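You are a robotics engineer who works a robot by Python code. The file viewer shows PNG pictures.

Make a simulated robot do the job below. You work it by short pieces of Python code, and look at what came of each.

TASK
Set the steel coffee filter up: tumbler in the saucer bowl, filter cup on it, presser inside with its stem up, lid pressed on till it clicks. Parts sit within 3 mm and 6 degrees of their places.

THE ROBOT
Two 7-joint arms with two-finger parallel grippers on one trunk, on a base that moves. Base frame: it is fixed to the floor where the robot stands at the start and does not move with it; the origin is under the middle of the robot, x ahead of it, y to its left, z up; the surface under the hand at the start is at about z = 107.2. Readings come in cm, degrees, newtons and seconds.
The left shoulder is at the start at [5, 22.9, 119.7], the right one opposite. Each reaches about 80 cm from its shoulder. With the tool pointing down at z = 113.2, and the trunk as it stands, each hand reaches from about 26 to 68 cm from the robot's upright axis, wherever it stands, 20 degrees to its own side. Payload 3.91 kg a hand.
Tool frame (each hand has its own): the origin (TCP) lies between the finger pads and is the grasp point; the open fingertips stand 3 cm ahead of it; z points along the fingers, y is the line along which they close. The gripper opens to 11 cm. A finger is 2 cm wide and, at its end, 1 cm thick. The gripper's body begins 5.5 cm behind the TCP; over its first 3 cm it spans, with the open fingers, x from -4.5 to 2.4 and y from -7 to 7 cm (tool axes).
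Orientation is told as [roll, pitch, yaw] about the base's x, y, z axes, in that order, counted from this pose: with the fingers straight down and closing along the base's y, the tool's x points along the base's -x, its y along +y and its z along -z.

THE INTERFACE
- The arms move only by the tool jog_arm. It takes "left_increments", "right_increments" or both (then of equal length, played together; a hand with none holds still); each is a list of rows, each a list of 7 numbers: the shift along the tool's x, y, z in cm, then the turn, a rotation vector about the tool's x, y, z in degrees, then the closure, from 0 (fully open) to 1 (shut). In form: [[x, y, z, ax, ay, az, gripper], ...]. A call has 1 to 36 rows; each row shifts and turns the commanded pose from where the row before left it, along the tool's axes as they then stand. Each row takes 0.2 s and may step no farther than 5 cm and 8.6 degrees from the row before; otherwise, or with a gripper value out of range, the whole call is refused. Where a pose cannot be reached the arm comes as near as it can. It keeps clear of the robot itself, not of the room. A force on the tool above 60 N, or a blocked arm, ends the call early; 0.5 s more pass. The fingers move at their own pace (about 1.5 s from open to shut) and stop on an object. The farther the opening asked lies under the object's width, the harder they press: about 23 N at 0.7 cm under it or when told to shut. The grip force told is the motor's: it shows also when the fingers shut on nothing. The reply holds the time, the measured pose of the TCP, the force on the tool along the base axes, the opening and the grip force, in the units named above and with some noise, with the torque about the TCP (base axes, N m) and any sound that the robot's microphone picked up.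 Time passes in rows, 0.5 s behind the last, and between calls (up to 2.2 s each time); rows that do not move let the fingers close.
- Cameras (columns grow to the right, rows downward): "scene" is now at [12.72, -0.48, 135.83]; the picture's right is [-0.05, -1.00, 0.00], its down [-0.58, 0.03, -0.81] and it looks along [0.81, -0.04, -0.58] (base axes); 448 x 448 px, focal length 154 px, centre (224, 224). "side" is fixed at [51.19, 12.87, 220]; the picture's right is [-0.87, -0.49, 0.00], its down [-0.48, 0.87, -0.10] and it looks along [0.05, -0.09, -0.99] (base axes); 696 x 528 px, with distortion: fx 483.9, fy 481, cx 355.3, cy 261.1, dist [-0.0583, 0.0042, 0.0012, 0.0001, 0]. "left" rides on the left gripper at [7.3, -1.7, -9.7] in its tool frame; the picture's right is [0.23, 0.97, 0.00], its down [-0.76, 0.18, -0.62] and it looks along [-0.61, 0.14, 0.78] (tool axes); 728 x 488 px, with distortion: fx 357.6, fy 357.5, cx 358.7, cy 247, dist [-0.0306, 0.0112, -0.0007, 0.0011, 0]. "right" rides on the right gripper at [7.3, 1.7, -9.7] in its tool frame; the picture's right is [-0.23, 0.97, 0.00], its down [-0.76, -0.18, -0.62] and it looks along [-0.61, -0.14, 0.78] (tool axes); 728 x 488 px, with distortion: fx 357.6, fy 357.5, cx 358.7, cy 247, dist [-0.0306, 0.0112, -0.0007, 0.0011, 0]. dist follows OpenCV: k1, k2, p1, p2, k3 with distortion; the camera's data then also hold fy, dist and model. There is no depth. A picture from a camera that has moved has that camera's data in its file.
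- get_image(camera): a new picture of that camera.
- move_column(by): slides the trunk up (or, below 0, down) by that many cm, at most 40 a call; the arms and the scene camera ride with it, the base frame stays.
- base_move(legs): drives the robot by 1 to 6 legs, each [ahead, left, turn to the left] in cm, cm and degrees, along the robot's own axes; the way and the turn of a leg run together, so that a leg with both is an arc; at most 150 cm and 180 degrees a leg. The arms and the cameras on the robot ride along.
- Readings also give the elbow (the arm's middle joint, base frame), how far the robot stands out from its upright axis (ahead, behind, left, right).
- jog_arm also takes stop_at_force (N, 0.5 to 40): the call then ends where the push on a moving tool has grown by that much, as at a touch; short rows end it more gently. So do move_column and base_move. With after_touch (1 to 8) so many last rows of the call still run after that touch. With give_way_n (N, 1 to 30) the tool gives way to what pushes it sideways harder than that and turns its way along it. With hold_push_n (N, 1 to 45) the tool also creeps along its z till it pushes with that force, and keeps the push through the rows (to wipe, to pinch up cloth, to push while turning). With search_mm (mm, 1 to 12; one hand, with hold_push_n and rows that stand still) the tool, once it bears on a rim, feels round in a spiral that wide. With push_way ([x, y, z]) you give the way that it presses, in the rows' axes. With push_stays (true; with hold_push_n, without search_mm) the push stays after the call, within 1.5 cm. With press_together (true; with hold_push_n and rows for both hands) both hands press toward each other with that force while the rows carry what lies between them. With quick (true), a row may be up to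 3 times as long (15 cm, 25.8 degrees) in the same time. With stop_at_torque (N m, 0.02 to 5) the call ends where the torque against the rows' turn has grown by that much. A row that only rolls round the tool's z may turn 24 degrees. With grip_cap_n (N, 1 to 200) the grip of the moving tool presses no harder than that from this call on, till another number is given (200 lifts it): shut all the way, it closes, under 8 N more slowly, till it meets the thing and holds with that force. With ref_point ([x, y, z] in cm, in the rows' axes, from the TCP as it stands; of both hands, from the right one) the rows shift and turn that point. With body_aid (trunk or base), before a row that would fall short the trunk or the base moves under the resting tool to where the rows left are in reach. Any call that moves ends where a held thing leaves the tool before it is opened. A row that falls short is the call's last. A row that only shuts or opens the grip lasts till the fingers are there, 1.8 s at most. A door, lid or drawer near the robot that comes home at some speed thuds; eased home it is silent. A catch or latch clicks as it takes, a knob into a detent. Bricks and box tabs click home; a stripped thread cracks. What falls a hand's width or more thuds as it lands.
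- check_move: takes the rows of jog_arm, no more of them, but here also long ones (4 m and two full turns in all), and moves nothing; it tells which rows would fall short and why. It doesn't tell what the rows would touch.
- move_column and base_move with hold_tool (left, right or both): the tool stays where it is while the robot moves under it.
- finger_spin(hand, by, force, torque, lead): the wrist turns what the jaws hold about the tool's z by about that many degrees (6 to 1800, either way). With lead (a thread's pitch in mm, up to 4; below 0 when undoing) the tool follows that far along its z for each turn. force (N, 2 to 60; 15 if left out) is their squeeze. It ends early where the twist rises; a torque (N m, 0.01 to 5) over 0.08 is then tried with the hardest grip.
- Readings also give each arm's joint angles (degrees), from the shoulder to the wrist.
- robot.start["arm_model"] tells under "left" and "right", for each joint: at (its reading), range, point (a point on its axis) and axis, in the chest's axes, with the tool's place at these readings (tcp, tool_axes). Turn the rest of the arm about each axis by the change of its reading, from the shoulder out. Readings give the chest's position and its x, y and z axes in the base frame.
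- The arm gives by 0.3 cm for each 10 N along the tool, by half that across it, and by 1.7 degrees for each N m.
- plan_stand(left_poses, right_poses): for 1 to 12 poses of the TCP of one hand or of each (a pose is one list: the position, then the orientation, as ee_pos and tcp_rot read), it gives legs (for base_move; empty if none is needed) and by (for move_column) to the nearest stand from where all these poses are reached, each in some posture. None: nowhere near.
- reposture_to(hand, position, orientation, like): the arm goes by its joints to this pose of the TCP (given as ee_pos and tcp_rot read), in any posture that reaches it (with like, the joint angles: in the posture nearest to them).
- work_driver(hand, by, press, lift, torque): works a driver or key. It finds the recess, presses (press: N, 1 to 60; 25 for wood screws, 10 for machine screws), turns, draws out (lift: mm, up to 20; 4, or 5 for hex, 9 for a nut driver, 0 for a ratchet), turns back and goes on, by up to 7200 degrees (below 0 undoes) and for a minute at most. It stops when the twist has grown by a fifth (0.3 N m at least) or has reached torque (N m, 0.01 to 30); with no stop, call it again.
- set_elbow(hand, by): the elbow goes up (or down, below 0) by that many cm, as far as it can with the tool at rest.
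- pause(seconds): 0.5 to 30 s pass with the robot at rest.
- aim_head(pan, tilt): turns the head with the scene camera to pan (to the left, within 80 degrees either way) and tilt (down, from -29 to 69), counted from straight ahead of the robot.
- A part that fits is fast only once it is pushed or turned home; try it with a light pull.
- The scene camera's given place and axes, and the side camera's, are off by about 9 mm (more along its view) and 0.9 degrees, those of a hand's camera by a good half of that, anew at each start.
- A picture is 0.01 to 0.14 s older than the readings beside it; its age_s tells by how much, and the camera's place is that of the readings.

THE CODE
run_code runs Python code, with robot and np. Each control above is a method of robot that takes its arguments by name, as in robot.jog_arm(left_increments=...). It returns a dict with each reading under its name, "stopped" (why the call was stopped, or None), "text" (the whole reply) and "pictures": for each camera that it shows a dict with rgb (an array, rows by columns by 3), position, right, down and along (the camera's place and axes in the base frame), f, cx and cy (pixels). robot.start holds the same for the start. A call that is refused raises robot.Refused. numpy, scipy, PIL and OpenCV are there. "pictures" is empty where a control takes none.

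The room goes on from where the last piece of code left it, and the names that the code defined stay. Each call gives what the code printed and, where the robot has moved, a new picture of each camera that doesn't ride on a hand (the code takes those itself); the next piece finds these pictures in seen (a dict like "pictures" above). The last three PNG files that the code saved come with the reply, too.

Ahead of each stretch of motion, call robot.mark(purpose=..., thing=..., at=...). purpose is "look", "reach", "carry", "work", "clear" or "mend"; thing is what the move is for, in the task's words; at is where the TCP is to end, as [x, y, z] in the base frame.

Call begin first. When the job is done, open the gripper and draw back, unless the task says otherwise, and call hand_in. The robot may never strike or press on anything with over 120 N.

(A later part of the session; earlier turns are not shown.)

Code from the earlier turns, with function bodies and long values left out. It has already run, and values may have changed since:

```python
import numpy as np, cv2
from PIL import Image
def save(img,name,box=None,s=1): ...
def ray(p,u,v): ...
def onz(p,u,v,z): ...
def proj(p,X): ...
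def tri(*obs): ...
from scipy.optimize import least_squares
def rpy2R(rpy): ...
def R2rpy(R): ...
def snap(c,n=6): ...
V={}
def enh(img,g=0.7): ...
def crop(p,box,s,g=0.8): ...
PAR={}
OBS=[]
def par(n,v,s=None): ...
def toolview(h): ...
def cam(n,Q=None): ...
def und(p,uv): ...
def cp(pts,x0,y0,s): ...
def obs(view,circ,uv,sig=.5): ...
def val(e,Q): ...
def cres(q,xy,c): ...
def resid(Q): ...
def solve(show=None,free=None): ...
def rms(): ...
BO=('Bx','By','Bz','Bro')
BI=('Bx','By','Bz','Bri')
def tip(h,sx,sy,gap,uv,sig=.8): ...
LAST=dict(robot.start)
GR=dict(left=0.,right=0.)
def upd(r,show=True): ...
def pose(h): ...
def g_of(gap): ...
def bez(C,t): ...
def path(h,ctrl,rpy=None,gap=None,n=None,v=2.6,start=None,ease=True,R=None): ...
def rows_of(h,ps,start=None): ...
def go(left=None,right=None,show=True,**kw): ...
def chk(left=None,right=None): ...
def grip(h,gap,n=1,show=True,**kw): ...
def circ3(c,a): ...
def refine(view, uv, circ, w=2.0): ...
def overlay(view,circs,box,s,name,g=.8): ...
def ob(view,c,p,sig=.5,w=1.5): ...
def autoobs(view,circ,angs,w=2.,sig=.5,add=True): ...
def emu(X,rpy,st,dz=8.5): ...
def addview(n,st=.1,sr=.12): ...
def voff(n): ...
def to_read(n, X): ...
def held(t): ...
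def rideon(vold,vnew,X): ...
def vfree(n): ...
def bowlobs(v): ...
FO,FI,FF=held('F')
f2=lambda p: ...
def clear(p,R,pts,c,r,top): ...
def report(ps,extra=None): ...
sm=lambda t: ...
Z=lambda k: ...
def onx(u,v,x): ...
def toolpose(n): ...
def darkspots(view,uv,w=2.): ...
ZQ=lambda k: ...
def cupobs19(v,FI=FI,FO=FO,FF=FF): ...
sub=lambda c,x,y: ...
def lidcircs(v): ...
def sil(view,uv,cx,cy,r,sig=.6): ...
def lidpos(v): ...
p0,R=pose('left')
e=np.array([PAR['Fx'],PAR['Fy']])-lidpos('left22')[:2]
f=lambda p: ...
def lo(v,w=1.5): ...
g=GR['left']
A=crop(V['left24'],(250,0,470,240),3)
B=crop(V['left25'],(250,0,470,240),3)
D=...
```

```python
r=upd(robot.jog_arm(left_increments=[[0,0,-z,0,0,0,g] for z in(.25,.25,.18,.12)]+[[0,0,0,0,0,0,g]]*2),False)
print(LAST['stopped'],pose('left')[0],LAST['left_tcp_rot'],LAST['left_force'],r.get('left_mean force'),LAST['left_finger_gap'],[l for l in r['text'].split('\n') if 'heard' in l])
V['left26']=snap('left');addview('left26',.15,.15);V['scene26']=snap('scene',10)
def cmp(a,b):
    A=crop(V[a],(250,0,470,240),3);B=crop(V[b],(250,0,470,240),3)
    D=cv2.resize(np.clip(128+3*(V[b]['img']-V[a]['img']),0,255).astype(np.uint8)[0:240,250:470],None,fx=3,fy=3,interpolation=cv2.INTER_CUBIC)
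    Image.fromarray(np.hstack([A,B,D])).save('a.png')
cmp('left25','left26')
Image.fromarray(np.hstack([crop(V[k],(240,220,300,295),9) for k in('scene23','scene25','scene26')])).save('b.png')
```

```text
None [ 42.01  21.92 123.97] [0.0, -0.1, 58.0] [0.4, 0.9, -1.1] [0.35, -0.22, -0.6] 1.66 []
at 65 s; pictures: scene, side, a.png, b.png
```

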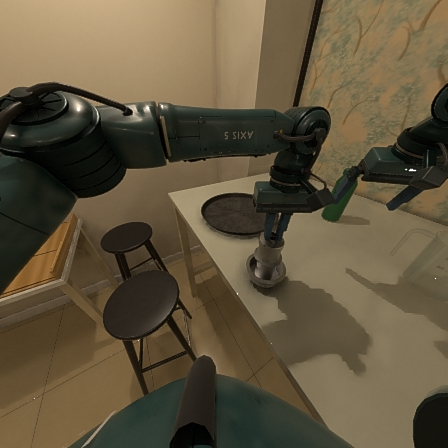

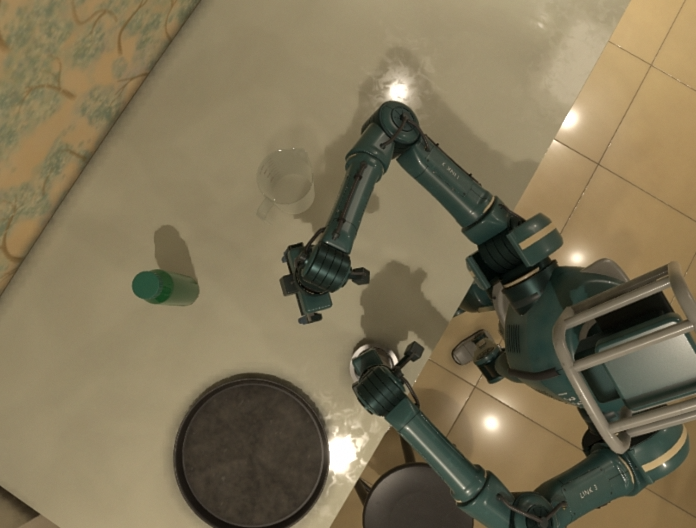

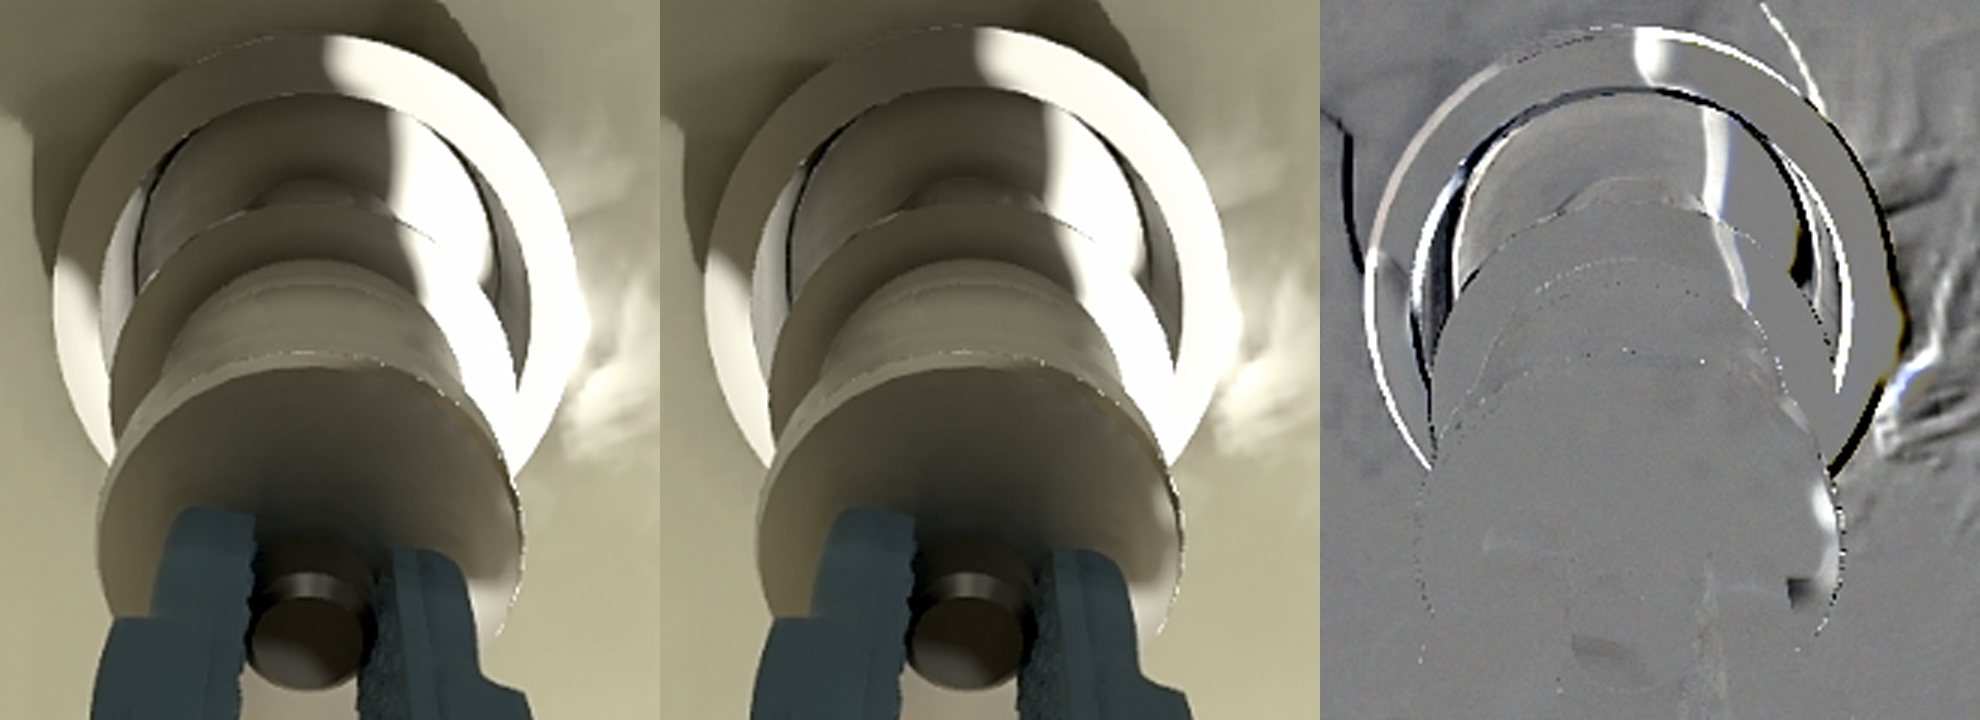

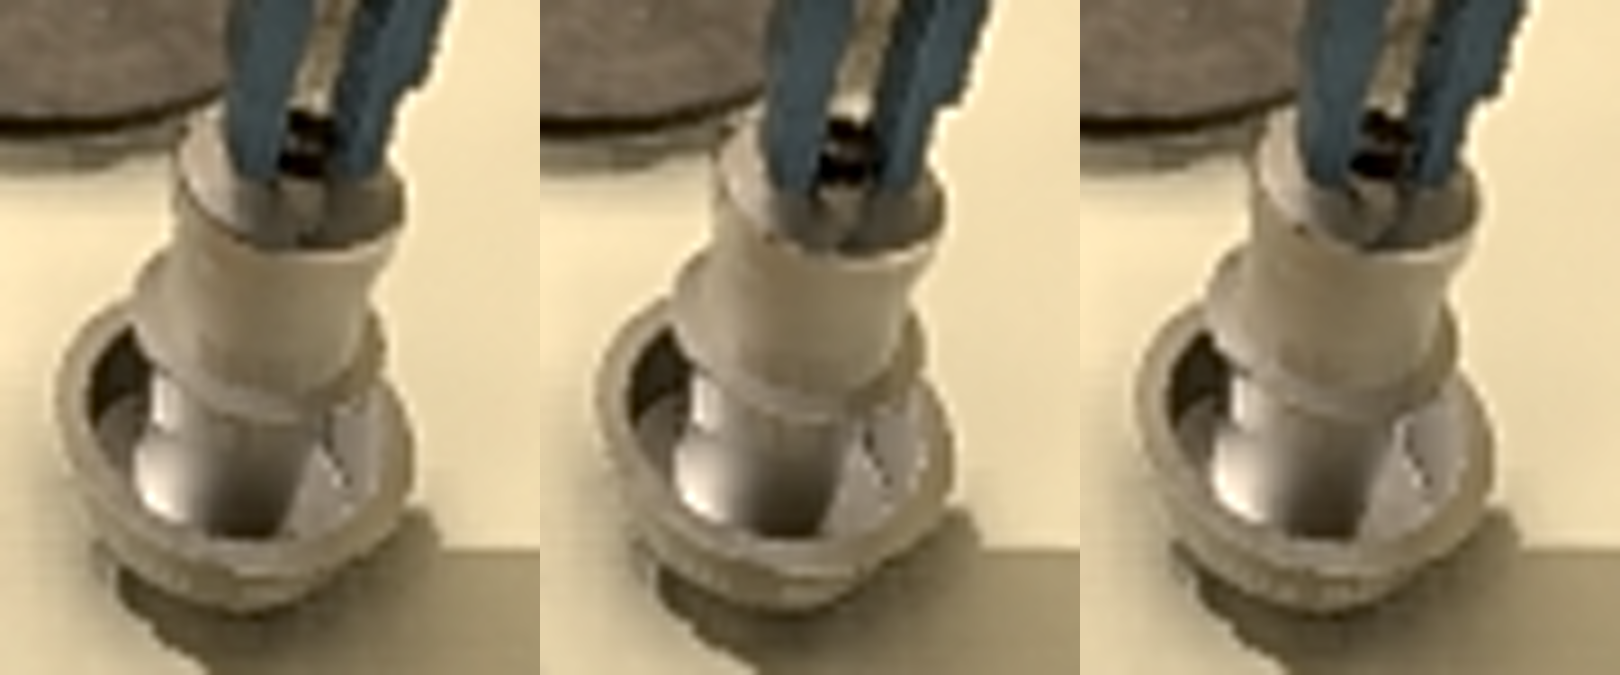

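```python
def fitbowl(v,init=None):
    if init:
        for a_,b_ in zip(vfree(v),vfree(init)): PAR[a_]=PAR[b_]
    for w in (5,2):
        OBS[:]=[o for o in OBS if o['view']!=v]
        autoobs(v,BO,np.r_[170:245:8,275:360:8,0:30:8],w=w,sig=.6)
        if w==2: autoobs(v,BI,np.r_[160:205:8,232:272:8,310:345:8],w=1.5,sig=.7)
        solve(free=vfree(v))
for v,i in (('left23',None),('left25','left23'),('left26','left23')):
    fitbowl(v,i);print(v,np.round(voff(v),2).tolist(),np.round(toolpose(v)[0],2),np.round(R2rpy(toolpose(v)[1]),2))
SB0=('Bx','By',lambda Q:Q['Sz']-Q['Tz']+Q['tab'],'Trb');FF0=('Bx','By',FF[2],'Crf')
ims=[]
for v in('left23','left25','left26'):
    q=cam(v);x0,y0,x1,y1=280,45,430,95;s=10
    im=np.clip((V[v]['img'][y0:y1,x0:x1]-35)*3.6,0,255).astype(np.uint8);im=cv2.resize(im,None,fx=s,fy=s,interpolation=cv2.INTER_CUBIC)
    for c in(SB0,FF0):
        for p in (proj(q,circ3([val(e,PAR) for e in c],np.linspace(0,6.283,50)))-[x0,y0]+.5)*s-.5: cv2.circle(im,(int(round(p[0])),int(round(p[1]))),2,(255,0,0),-1)
    ims.append(im)
Image.fromarray(np.vstack(ims)).save('a.png')
Image.fromarray(np.hstack([crop(V[k],(244,250,290,292),13) for k in('scene23','scene25','scene26')])).save('b.png')
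```

```text
cost 300.3 1262

cost 280.6 1276

left23 [[-0.0, -0.09, 0.07], [-0.06, 0.02, -0.0]] [ 42.13  21.77 124.41] [-1.000e-02  2.200e-01  5.834e+01]
cost 298.2 1300

cost 284.1 1313

left25 [[-0.01, -0.02, 0.09], [-0.0, 0.01, 0.0]] [ 42.1   21.68 123.99] [-0.3  -0.22 58.15]
cost 286.9 1338

cost 289.7 1346

left26 [[-0.14, -0.14, 0.07], [-0.06, 0.06, 0.01]] [ 42.06  21.82 124.06] [-2.000e-02 -1.000e-01  5.806e+01]
at 65 s; pictures: a.png, b.png
```

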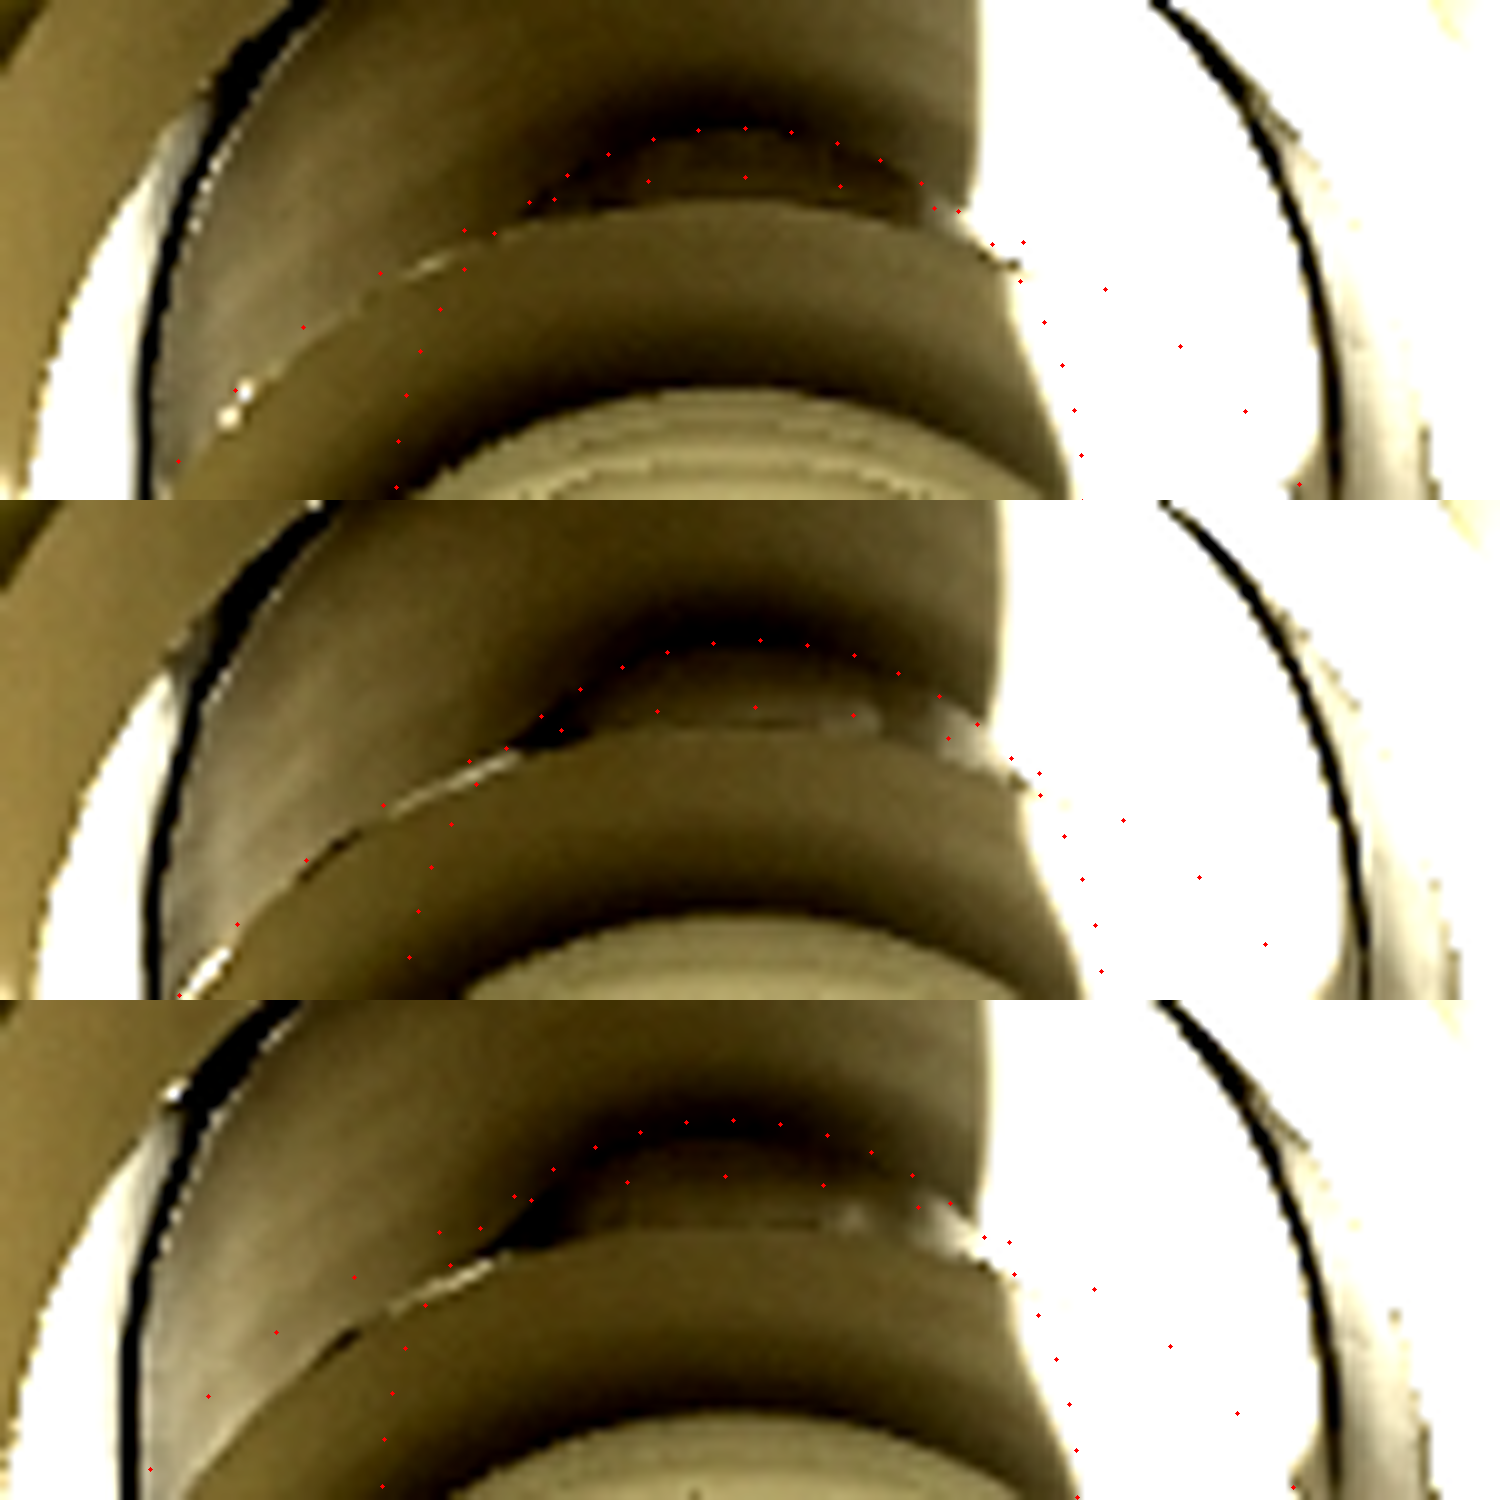

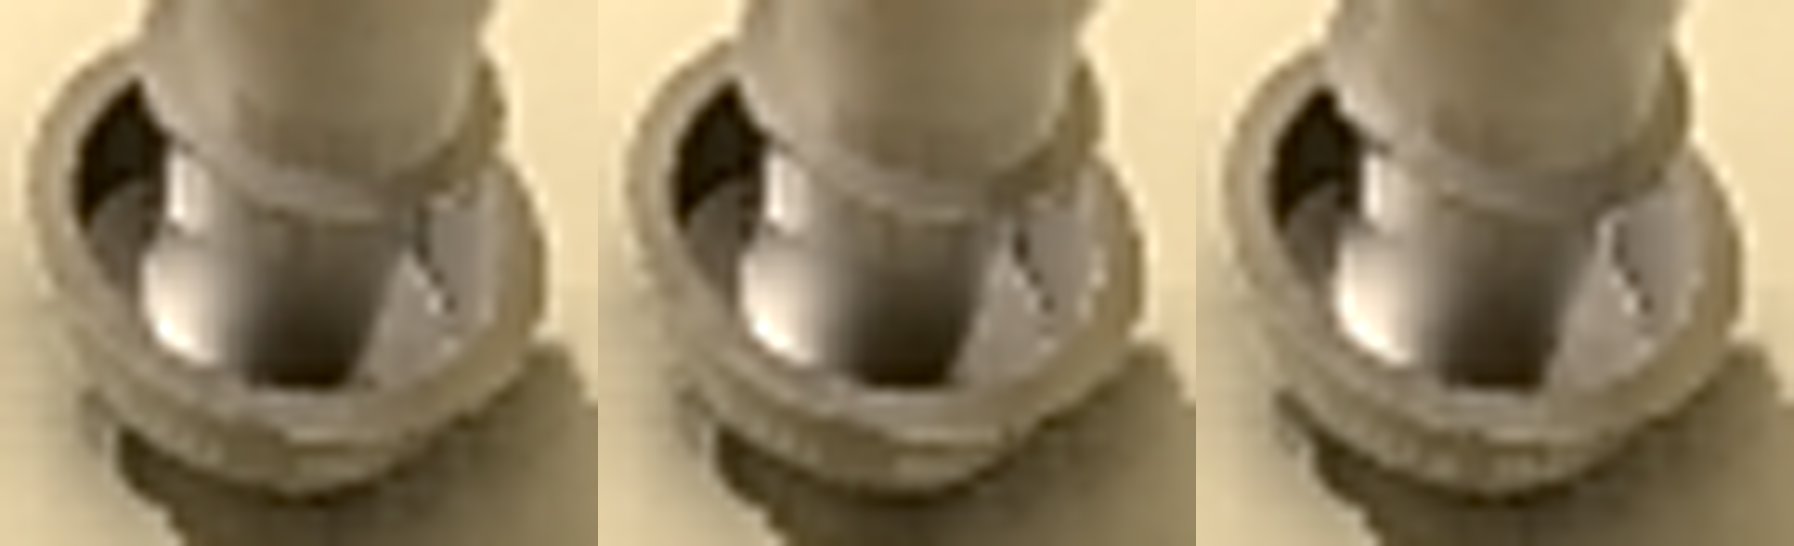

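```python
def measure(v,c0=(0,.15),t0=(0,.08),lift=0.,plot=None):
    q=cam(v);B=np.array([PAR['Bx'],PAR['By']]);res={}
    for name,z,r,init,angs,w in(('cup',val(FF[2],PAR)+lift,PAR['Crf'],c0,np.r_[150:195:5,232:262:5,305:345:5],2.5),('tumbler',val(SB0[2],PAR),PAR['Trb'],t0,np.r_[206:290:4],2.)):
        c=B+init
        for it in range(3):
            uv=autoobs(v,(*c,z,r),angs,w=w,add=False);xy=und(V[v],uv)
            s=least_squares(lambda c:cres(q,xy,[*c,z,r]),c,loss='soft_l1',f_scale=.5);c=s.x
        res[name]=(c,z,r,uv);print(v,name,np.round(c-B,3),'rms',round(np.std(s.fun),2),len(uv))
    if plot:
        x0,y0,x1,y1=270,40,440,150;s=8
        im=np.clip((V[v]['img'][y0:y1,x0:x1]-35)*3,0,255).astype(np.uint8);im=cv2.resize(im,None,fx=s,fy=s,interpolation=cv2.INTER_CUBIC)
        for c,z,r,uv in res.values():
            for p in (uv-[x0,y0]+.5)*s-.5: cv2.circle(im,(int(round(p[0])),int(round(p[1]))),2,(255,0,0),-1)
        Image.fromarray(im).save(plot)
    return {k:r[0]-B for k,r in res.items()}
measure('left23',(0.03,.08),(0,.03));measure('left25',(0.03,.08),(0,.03));m=measure('left26',(0,.25),(0,.13),.07,'a.png')
```

```text
left23 cup [0.053 0.095] rms 0.65 20
left23 tumbler [-0.02   0.044] rms 0.72 17
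left25 cup [0.048 0.073] rms 0.47 16
left25 tumbler [0.009 0.046] rms 0.64 17
left26 cup [-0.035  0.214] rms 0.44 17
left26 tumbler [-0.022  0.121] rms 0.73 14
at 65 s; pictures: a.png
```

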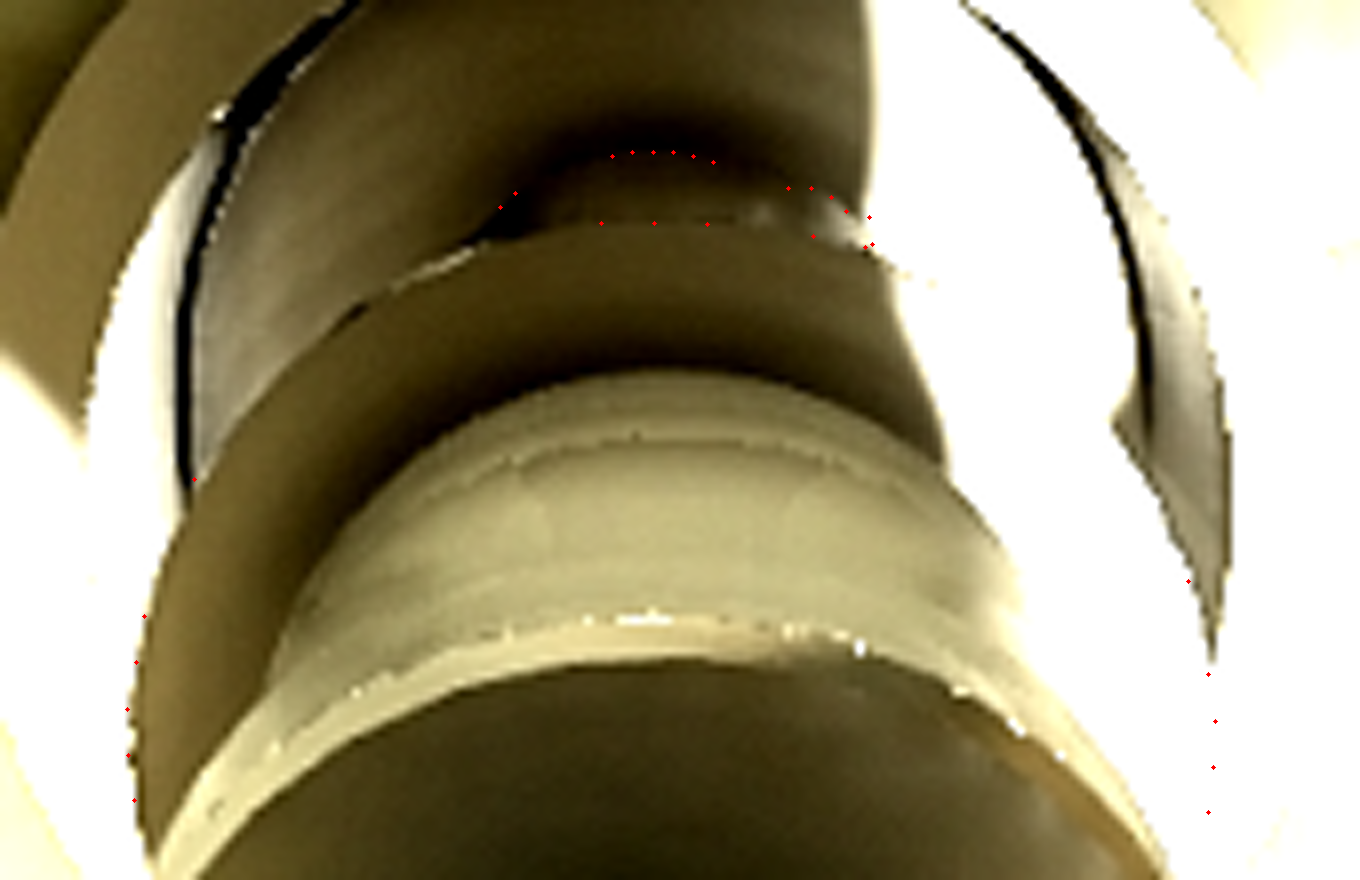

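```python
p0,R=pose('left')
robot.mark(purpose='carry',thing='filter cup with its lid (back onto its seat after the pull)',at=list(p0+[.04,-.18,-.12]))
r=go([(p0+d,R,g) for d in([.02,-.09,0],[.04,-.18,-.02],[.04,-.18,-.12],[.04,-.18,-.12],[.04,-.18,-.12])],show=False)
print(LAST['stopped'],pose('left')[0],LAST['left_tcp_rot'],LAST['left_force'],r.get('left_mean force'),[l for l in r['text'].split('\n') if 'heard' in l])
V['left27']=snap('left',10);addview('left27',.15,.15);V['scene27']=snap('scene',10)
fitbowl('left27','left26');print(np.round(toolpose('left27')[0],2),np.round(R2rpy(toolpose('left27')[1]),2))
m=measure('left27',(0,.06),(0,.1),0,'b.png')
cmp('left25','left27')
```

```text
None [ 42.06  21.67 123.96] [0.0, -0.1, 58.0] [0.1, 0.5, 0.2] [0.2, -0.1, 0.73] []
cost 296.6 1375

cost 298.6 1381

[ 42.13  21.66 123.97] [-8.000e-02 -4.000e-02  5.803e+01]
left27 cup [0.03  0.038] rms 0.61 19
left27 tumbler [-0.037  0.119] rms 0.64 17
at 66 s; pictures: scene, side, b.png, a.png
```

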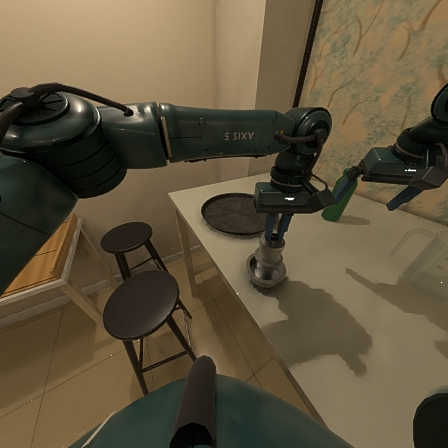

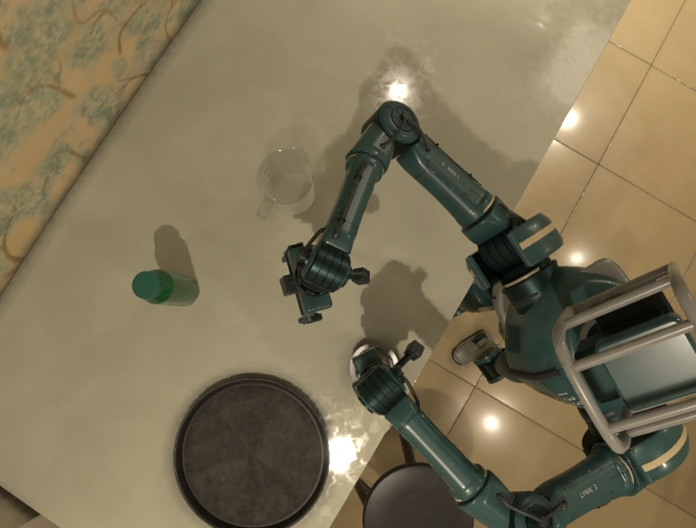

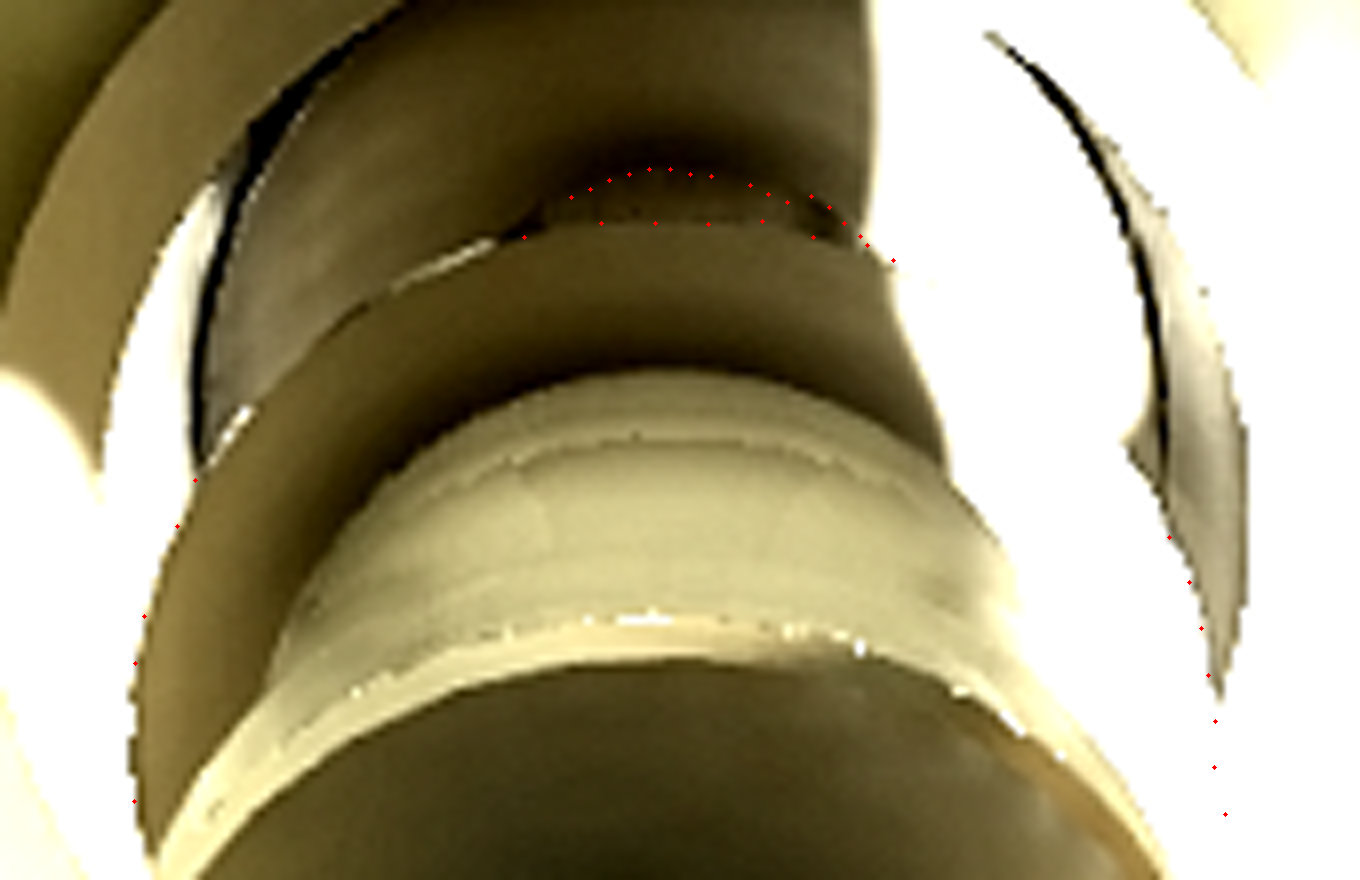

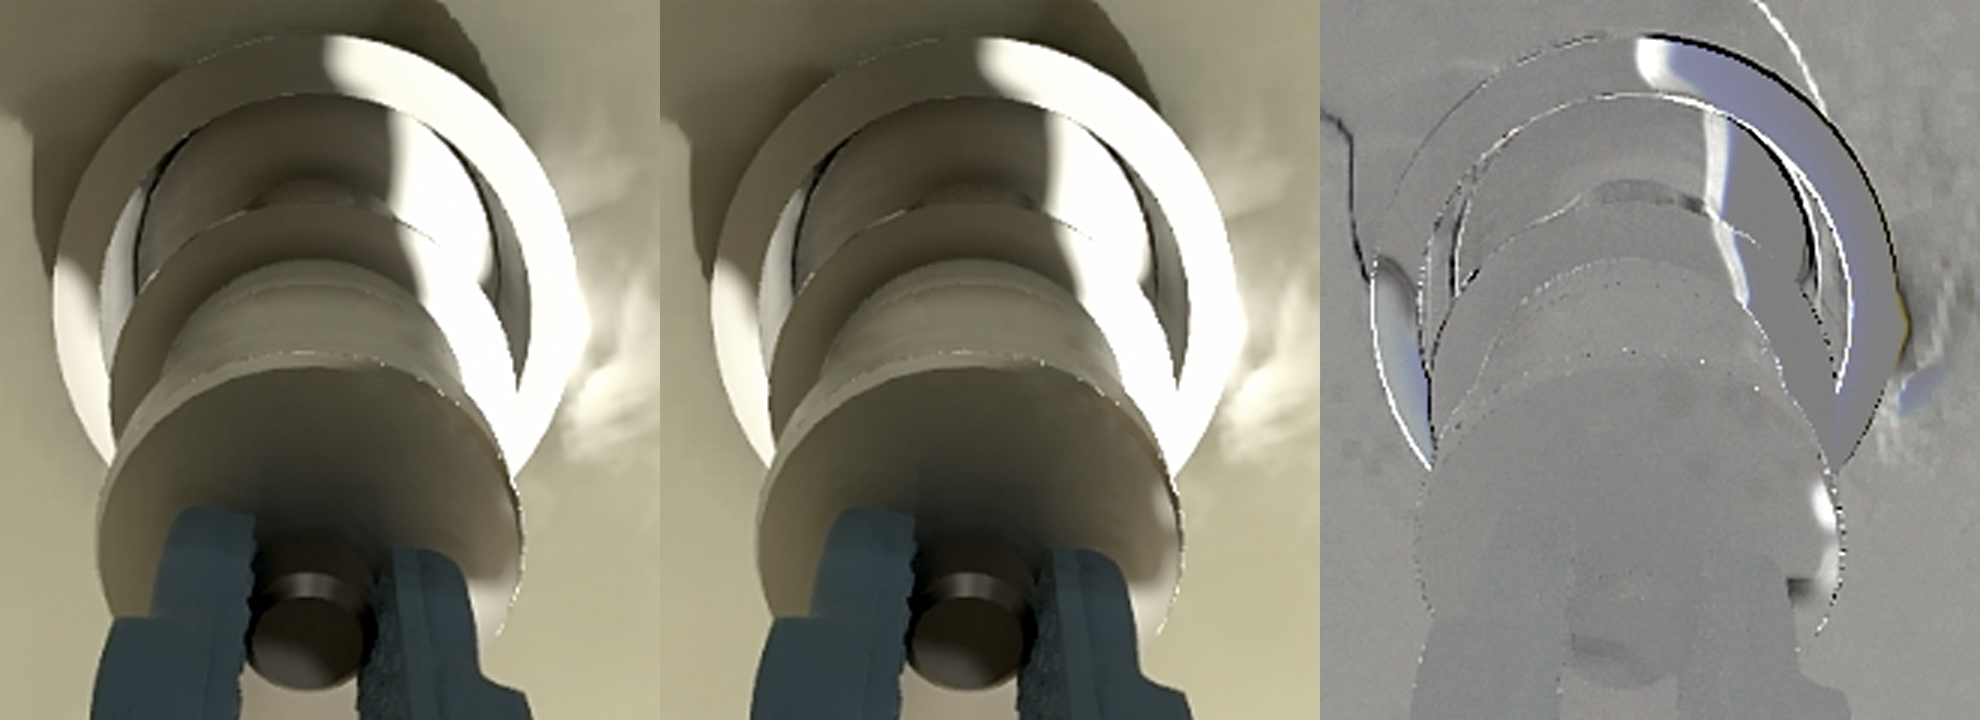

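```python
p0,R=pose('left');end=np.array([27.,26.5,130.])
robot.mark(purpose='clear',thing='lid',at=list(end))
grip('left',3.4,show=False);print(LAST['left_finger_gap'],LAST['left_grasp_force'],LAST['left_force'])
assert LAST['left_finger_gap']>2.8
p0,R=pose('left')
ps=path('left',[[*p0[:2],128.5],[*p0[:2]-[1,0],129.5],end],gap=11,n=10)
r=chk(ps);assert 'every row' in r['text']
go(ps)
V['left28']=snap('left',10);addview('left28',.15,.15);V['scene28']=snap('scene',10);V['side28']=snap('side',10)
overlay('left28',[BO,FF,('Fx','Fy',PAR['Fz']-1.05,'Lr')],(0,0,300,320),4,'a.png')
Image.fromarray(np.hstack([crop(V['side28'],(345,335,405,395),12,.6),crop(V['scene28'],(238,226,302,290),11.25,.7)])).save('b.png')
Image.fromarray(np.clip(128+2*(V['side28']['img']-V['side0']['img']),0,255).astype(np.uint8)).resize((1392,1056)).save('c.png')
```

```text
3.38 0.0 [0.0, -0.1, 1.1]
every row is in reach
time: 68.7
left_ee_pos: [26.94, 26.36, 130.02]
left_tcp_rot: [-0.3, -0.1, 58.0]
left_force: [0.1, -0.8, 0.1]
left_moment: [0.02, 0.02, 0.03]
left_finger_gap: 10.8
left_grasp_force: 0.0
left_joint angles: [123.4, 17.5, -90.0, 97.0, -57.0, 95.6, -101.3]
left_elbow: [-1.56, 35.24, 144.79]
right_ee_pos: [62.95, 14.0, 130.16]
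right_tcp_rot: [0.2, -20.1, 45.1]
right_force: [0.2, 0.5, 0.1]
right_moment: [0.01, 0.0, 0.02]
right_finger_gap: 11.04
right_grasp_force: 0.0
right_joint angles: [134.2, 69.3, -105.2, 107.4, 96.4, -98.1, 51.4]
right_elbow: [61.87, -18.64, 136.84]
left joints allow a turn about the tool's z of: [80.0, -320.0]
trunk travel left (down, up): [-50.3, 0.0]
robot x, y, heading: [9.61, -5.84, 60.6]
stands out: [46.9, 29.5, 35.5, 57.8]
chest position: [10.06, -5.81, 128.24]
chest axes: [[0.4916, 0.8708, 0.0001], [-0.8708, 0.4916, 0.0], [-0.0001, 0.0, 1.0]]
head pan, tilt: [-2.8, 35.7]
at 69 s; pictures: scene, side, a.png, b.png, c.png
```

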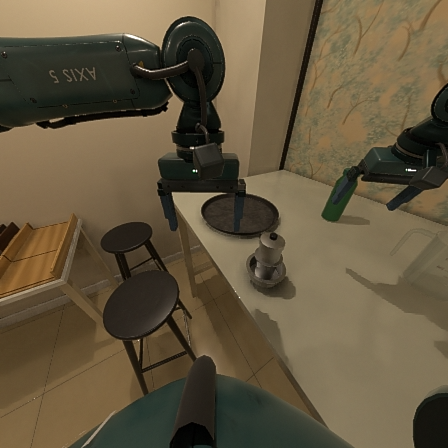

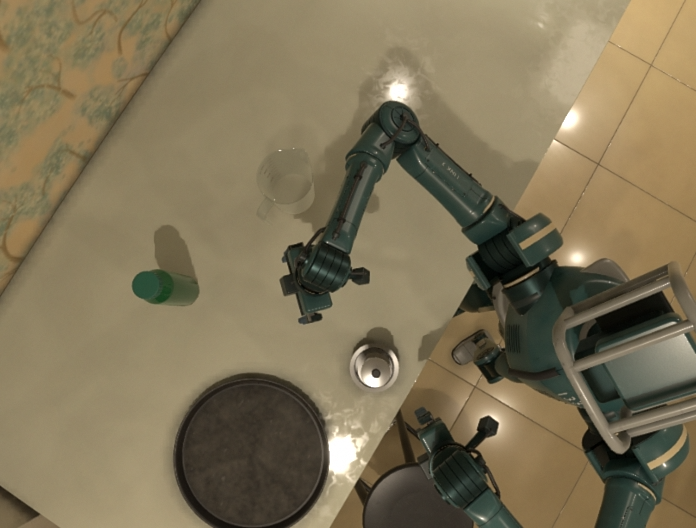

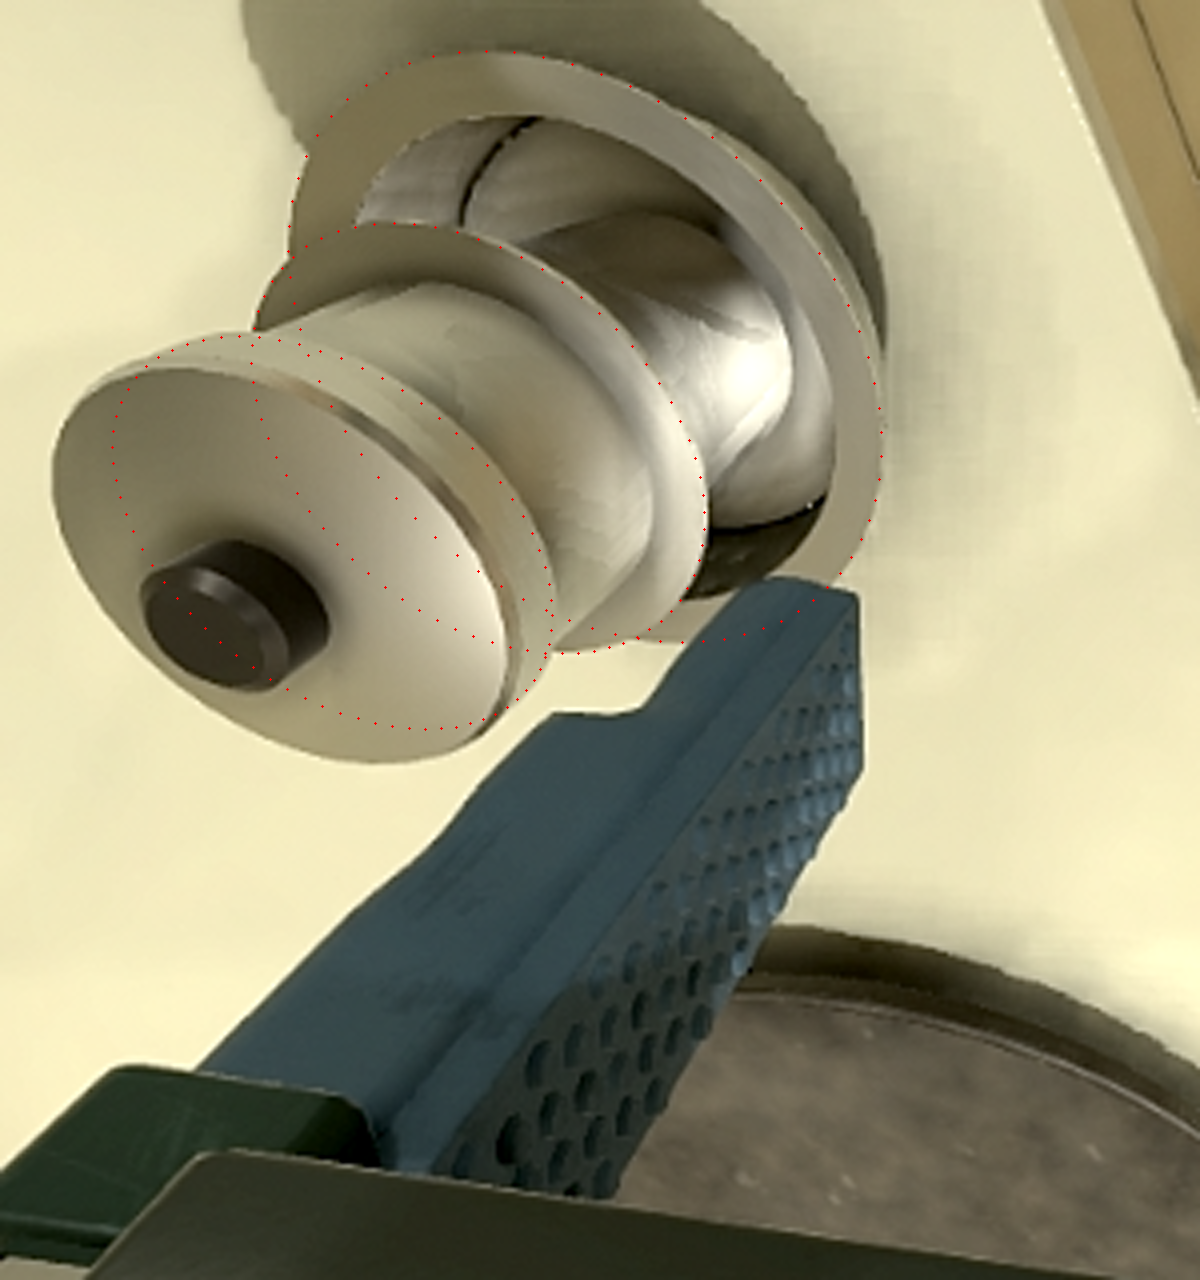

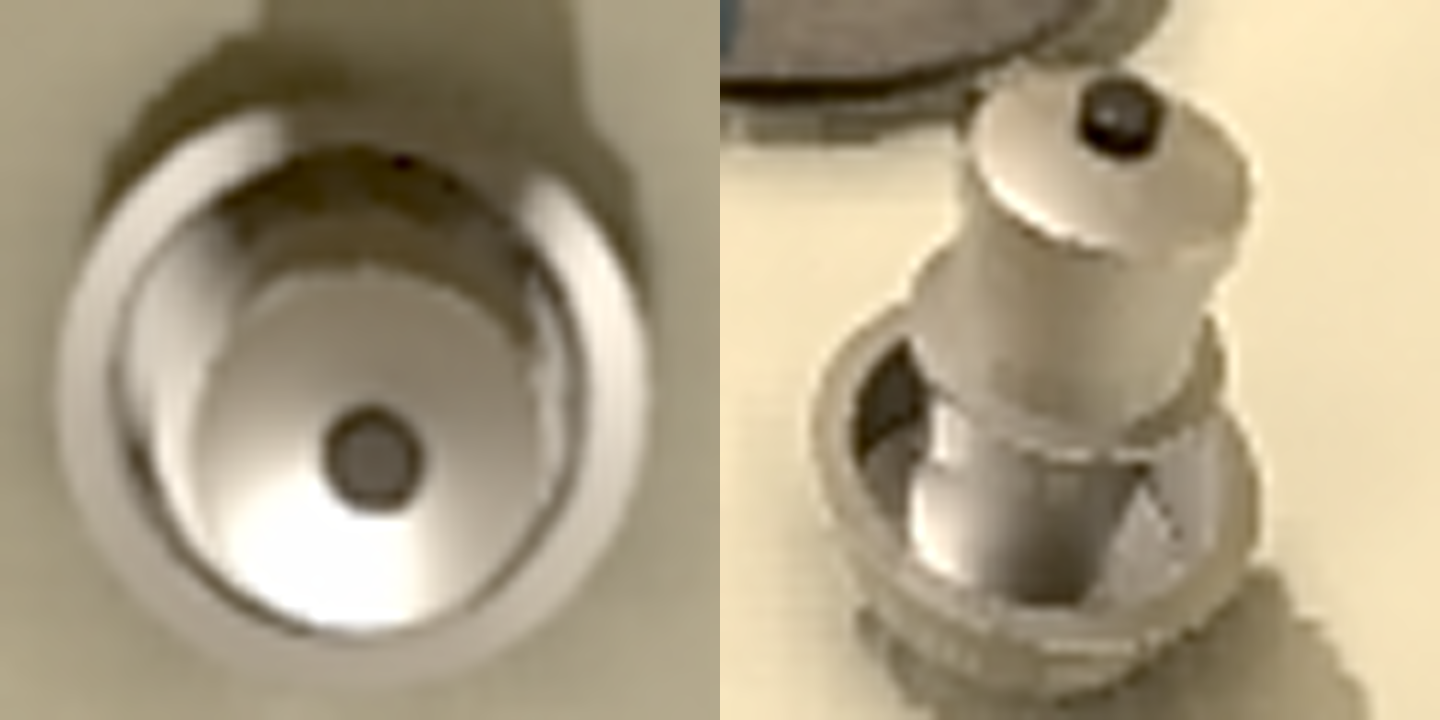

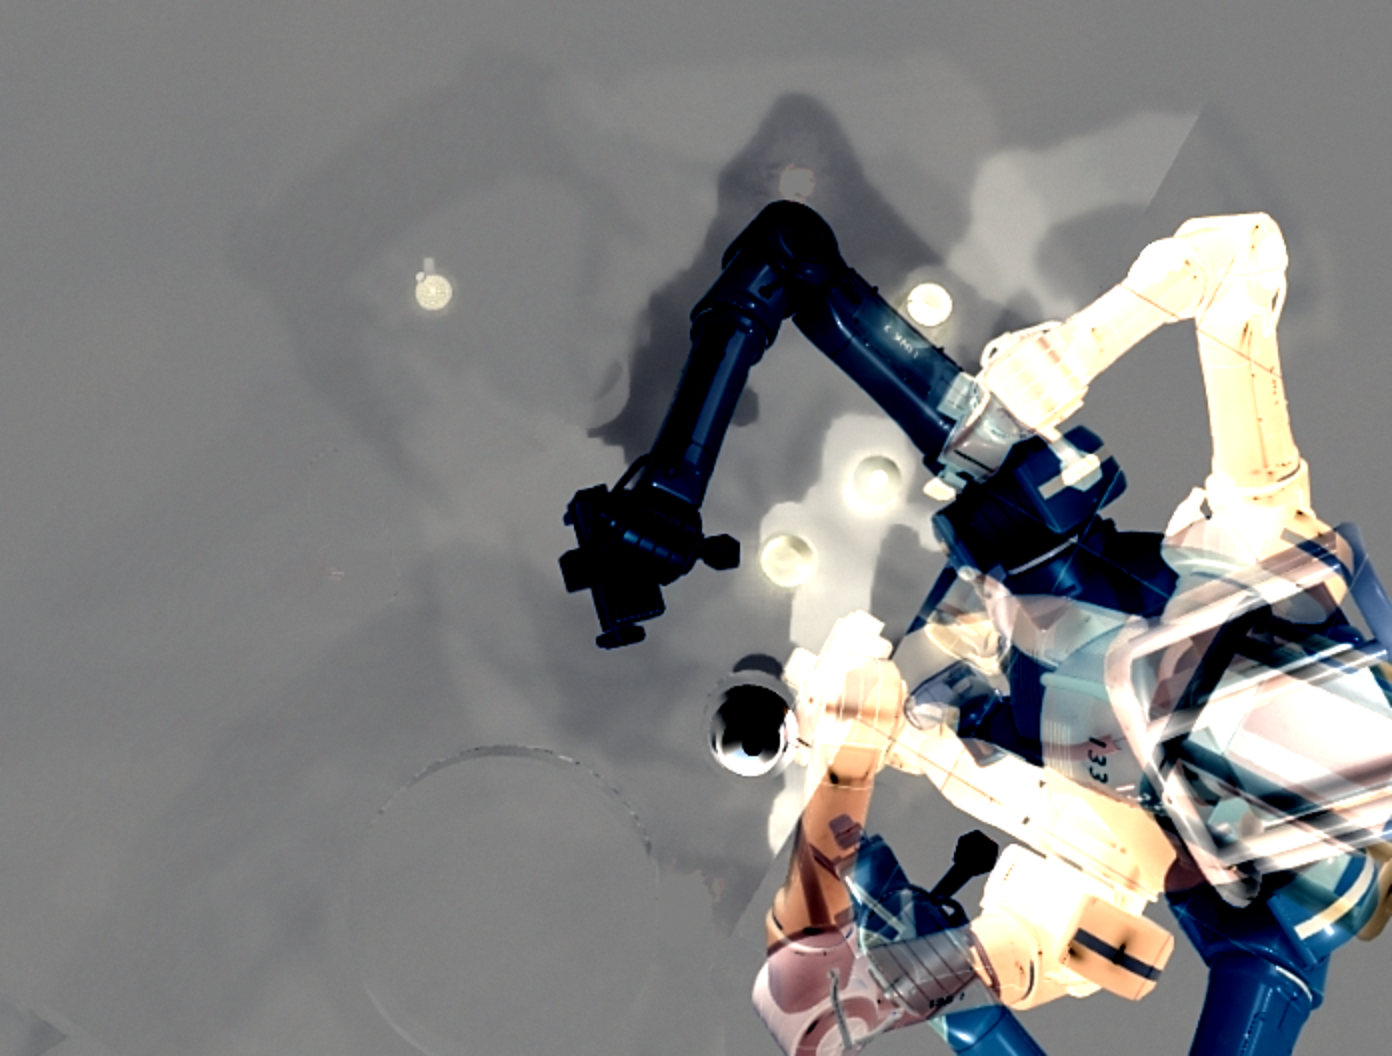

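```python
f=lambda p:cp(p,0,0,4)
ob('left28',BO,f([(291,225),(300,175),(340,105),(410,62),(490,50),(570,63),(650,95),(884,430),(878,500),(855,560),(670,642)]),.5)
ob('left28',BI,f([(385,165),(440,126),(510,115),(590,131),(660,166),(836,430),(822,510),(785,560)]),.6)
solve(free=vfree('left28'));q=cam('left28');B=np.array([PAR['Bx'],PAR['By']])
for name,z,r,p in(('tumbler foot',val(SB0[2],PAR),PAR['Trb'],[(620,212),(660,213),(705,230),(775,305),(792,360),(782,415)]),
  ('cup flange',val(FF[2],PAR),PAR['Crf'],[(262,305),(290,258),(390,221),(460,229),(700,460),(708,520),(695,580),(610,648),(570,653)]),
  ('lid top',PAR['Fz']-1.05+PAR['Lz2']-PAR['tab'],PAR['Lr2'],[(52,480),(75,565),(130,645),(220,718),(310,756),(390,763),(502,640),(470,545),(380,445),(280,386),(180,368)])):
    xy=und(V['left28'],refine('left28',f(p),(*B,z,r),1.5));s=least_squares(lambda c:cres(q,xy,[*c,z,r]),B,loss='soft_l1')
    print(name,'offset from bowl centre (mm)',np.round((s.x-B)*10,1),'rms px',round(np.std(s.fun),2))
```

```text
cost 302.0 1406

tumbler foot offset from bowl centre (mm) [0.  0.7] rms px 0.41
cup flange offset from bowl centre (mm) [0.1 0.2] rms px 0.42
lid top offset from bowl centre (mm) [0.2 0.2] rms px 0.05
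at 69 s; pictures: none, as the robot has not moved
```

Request:
hand_in()

```text
Handed in.
```

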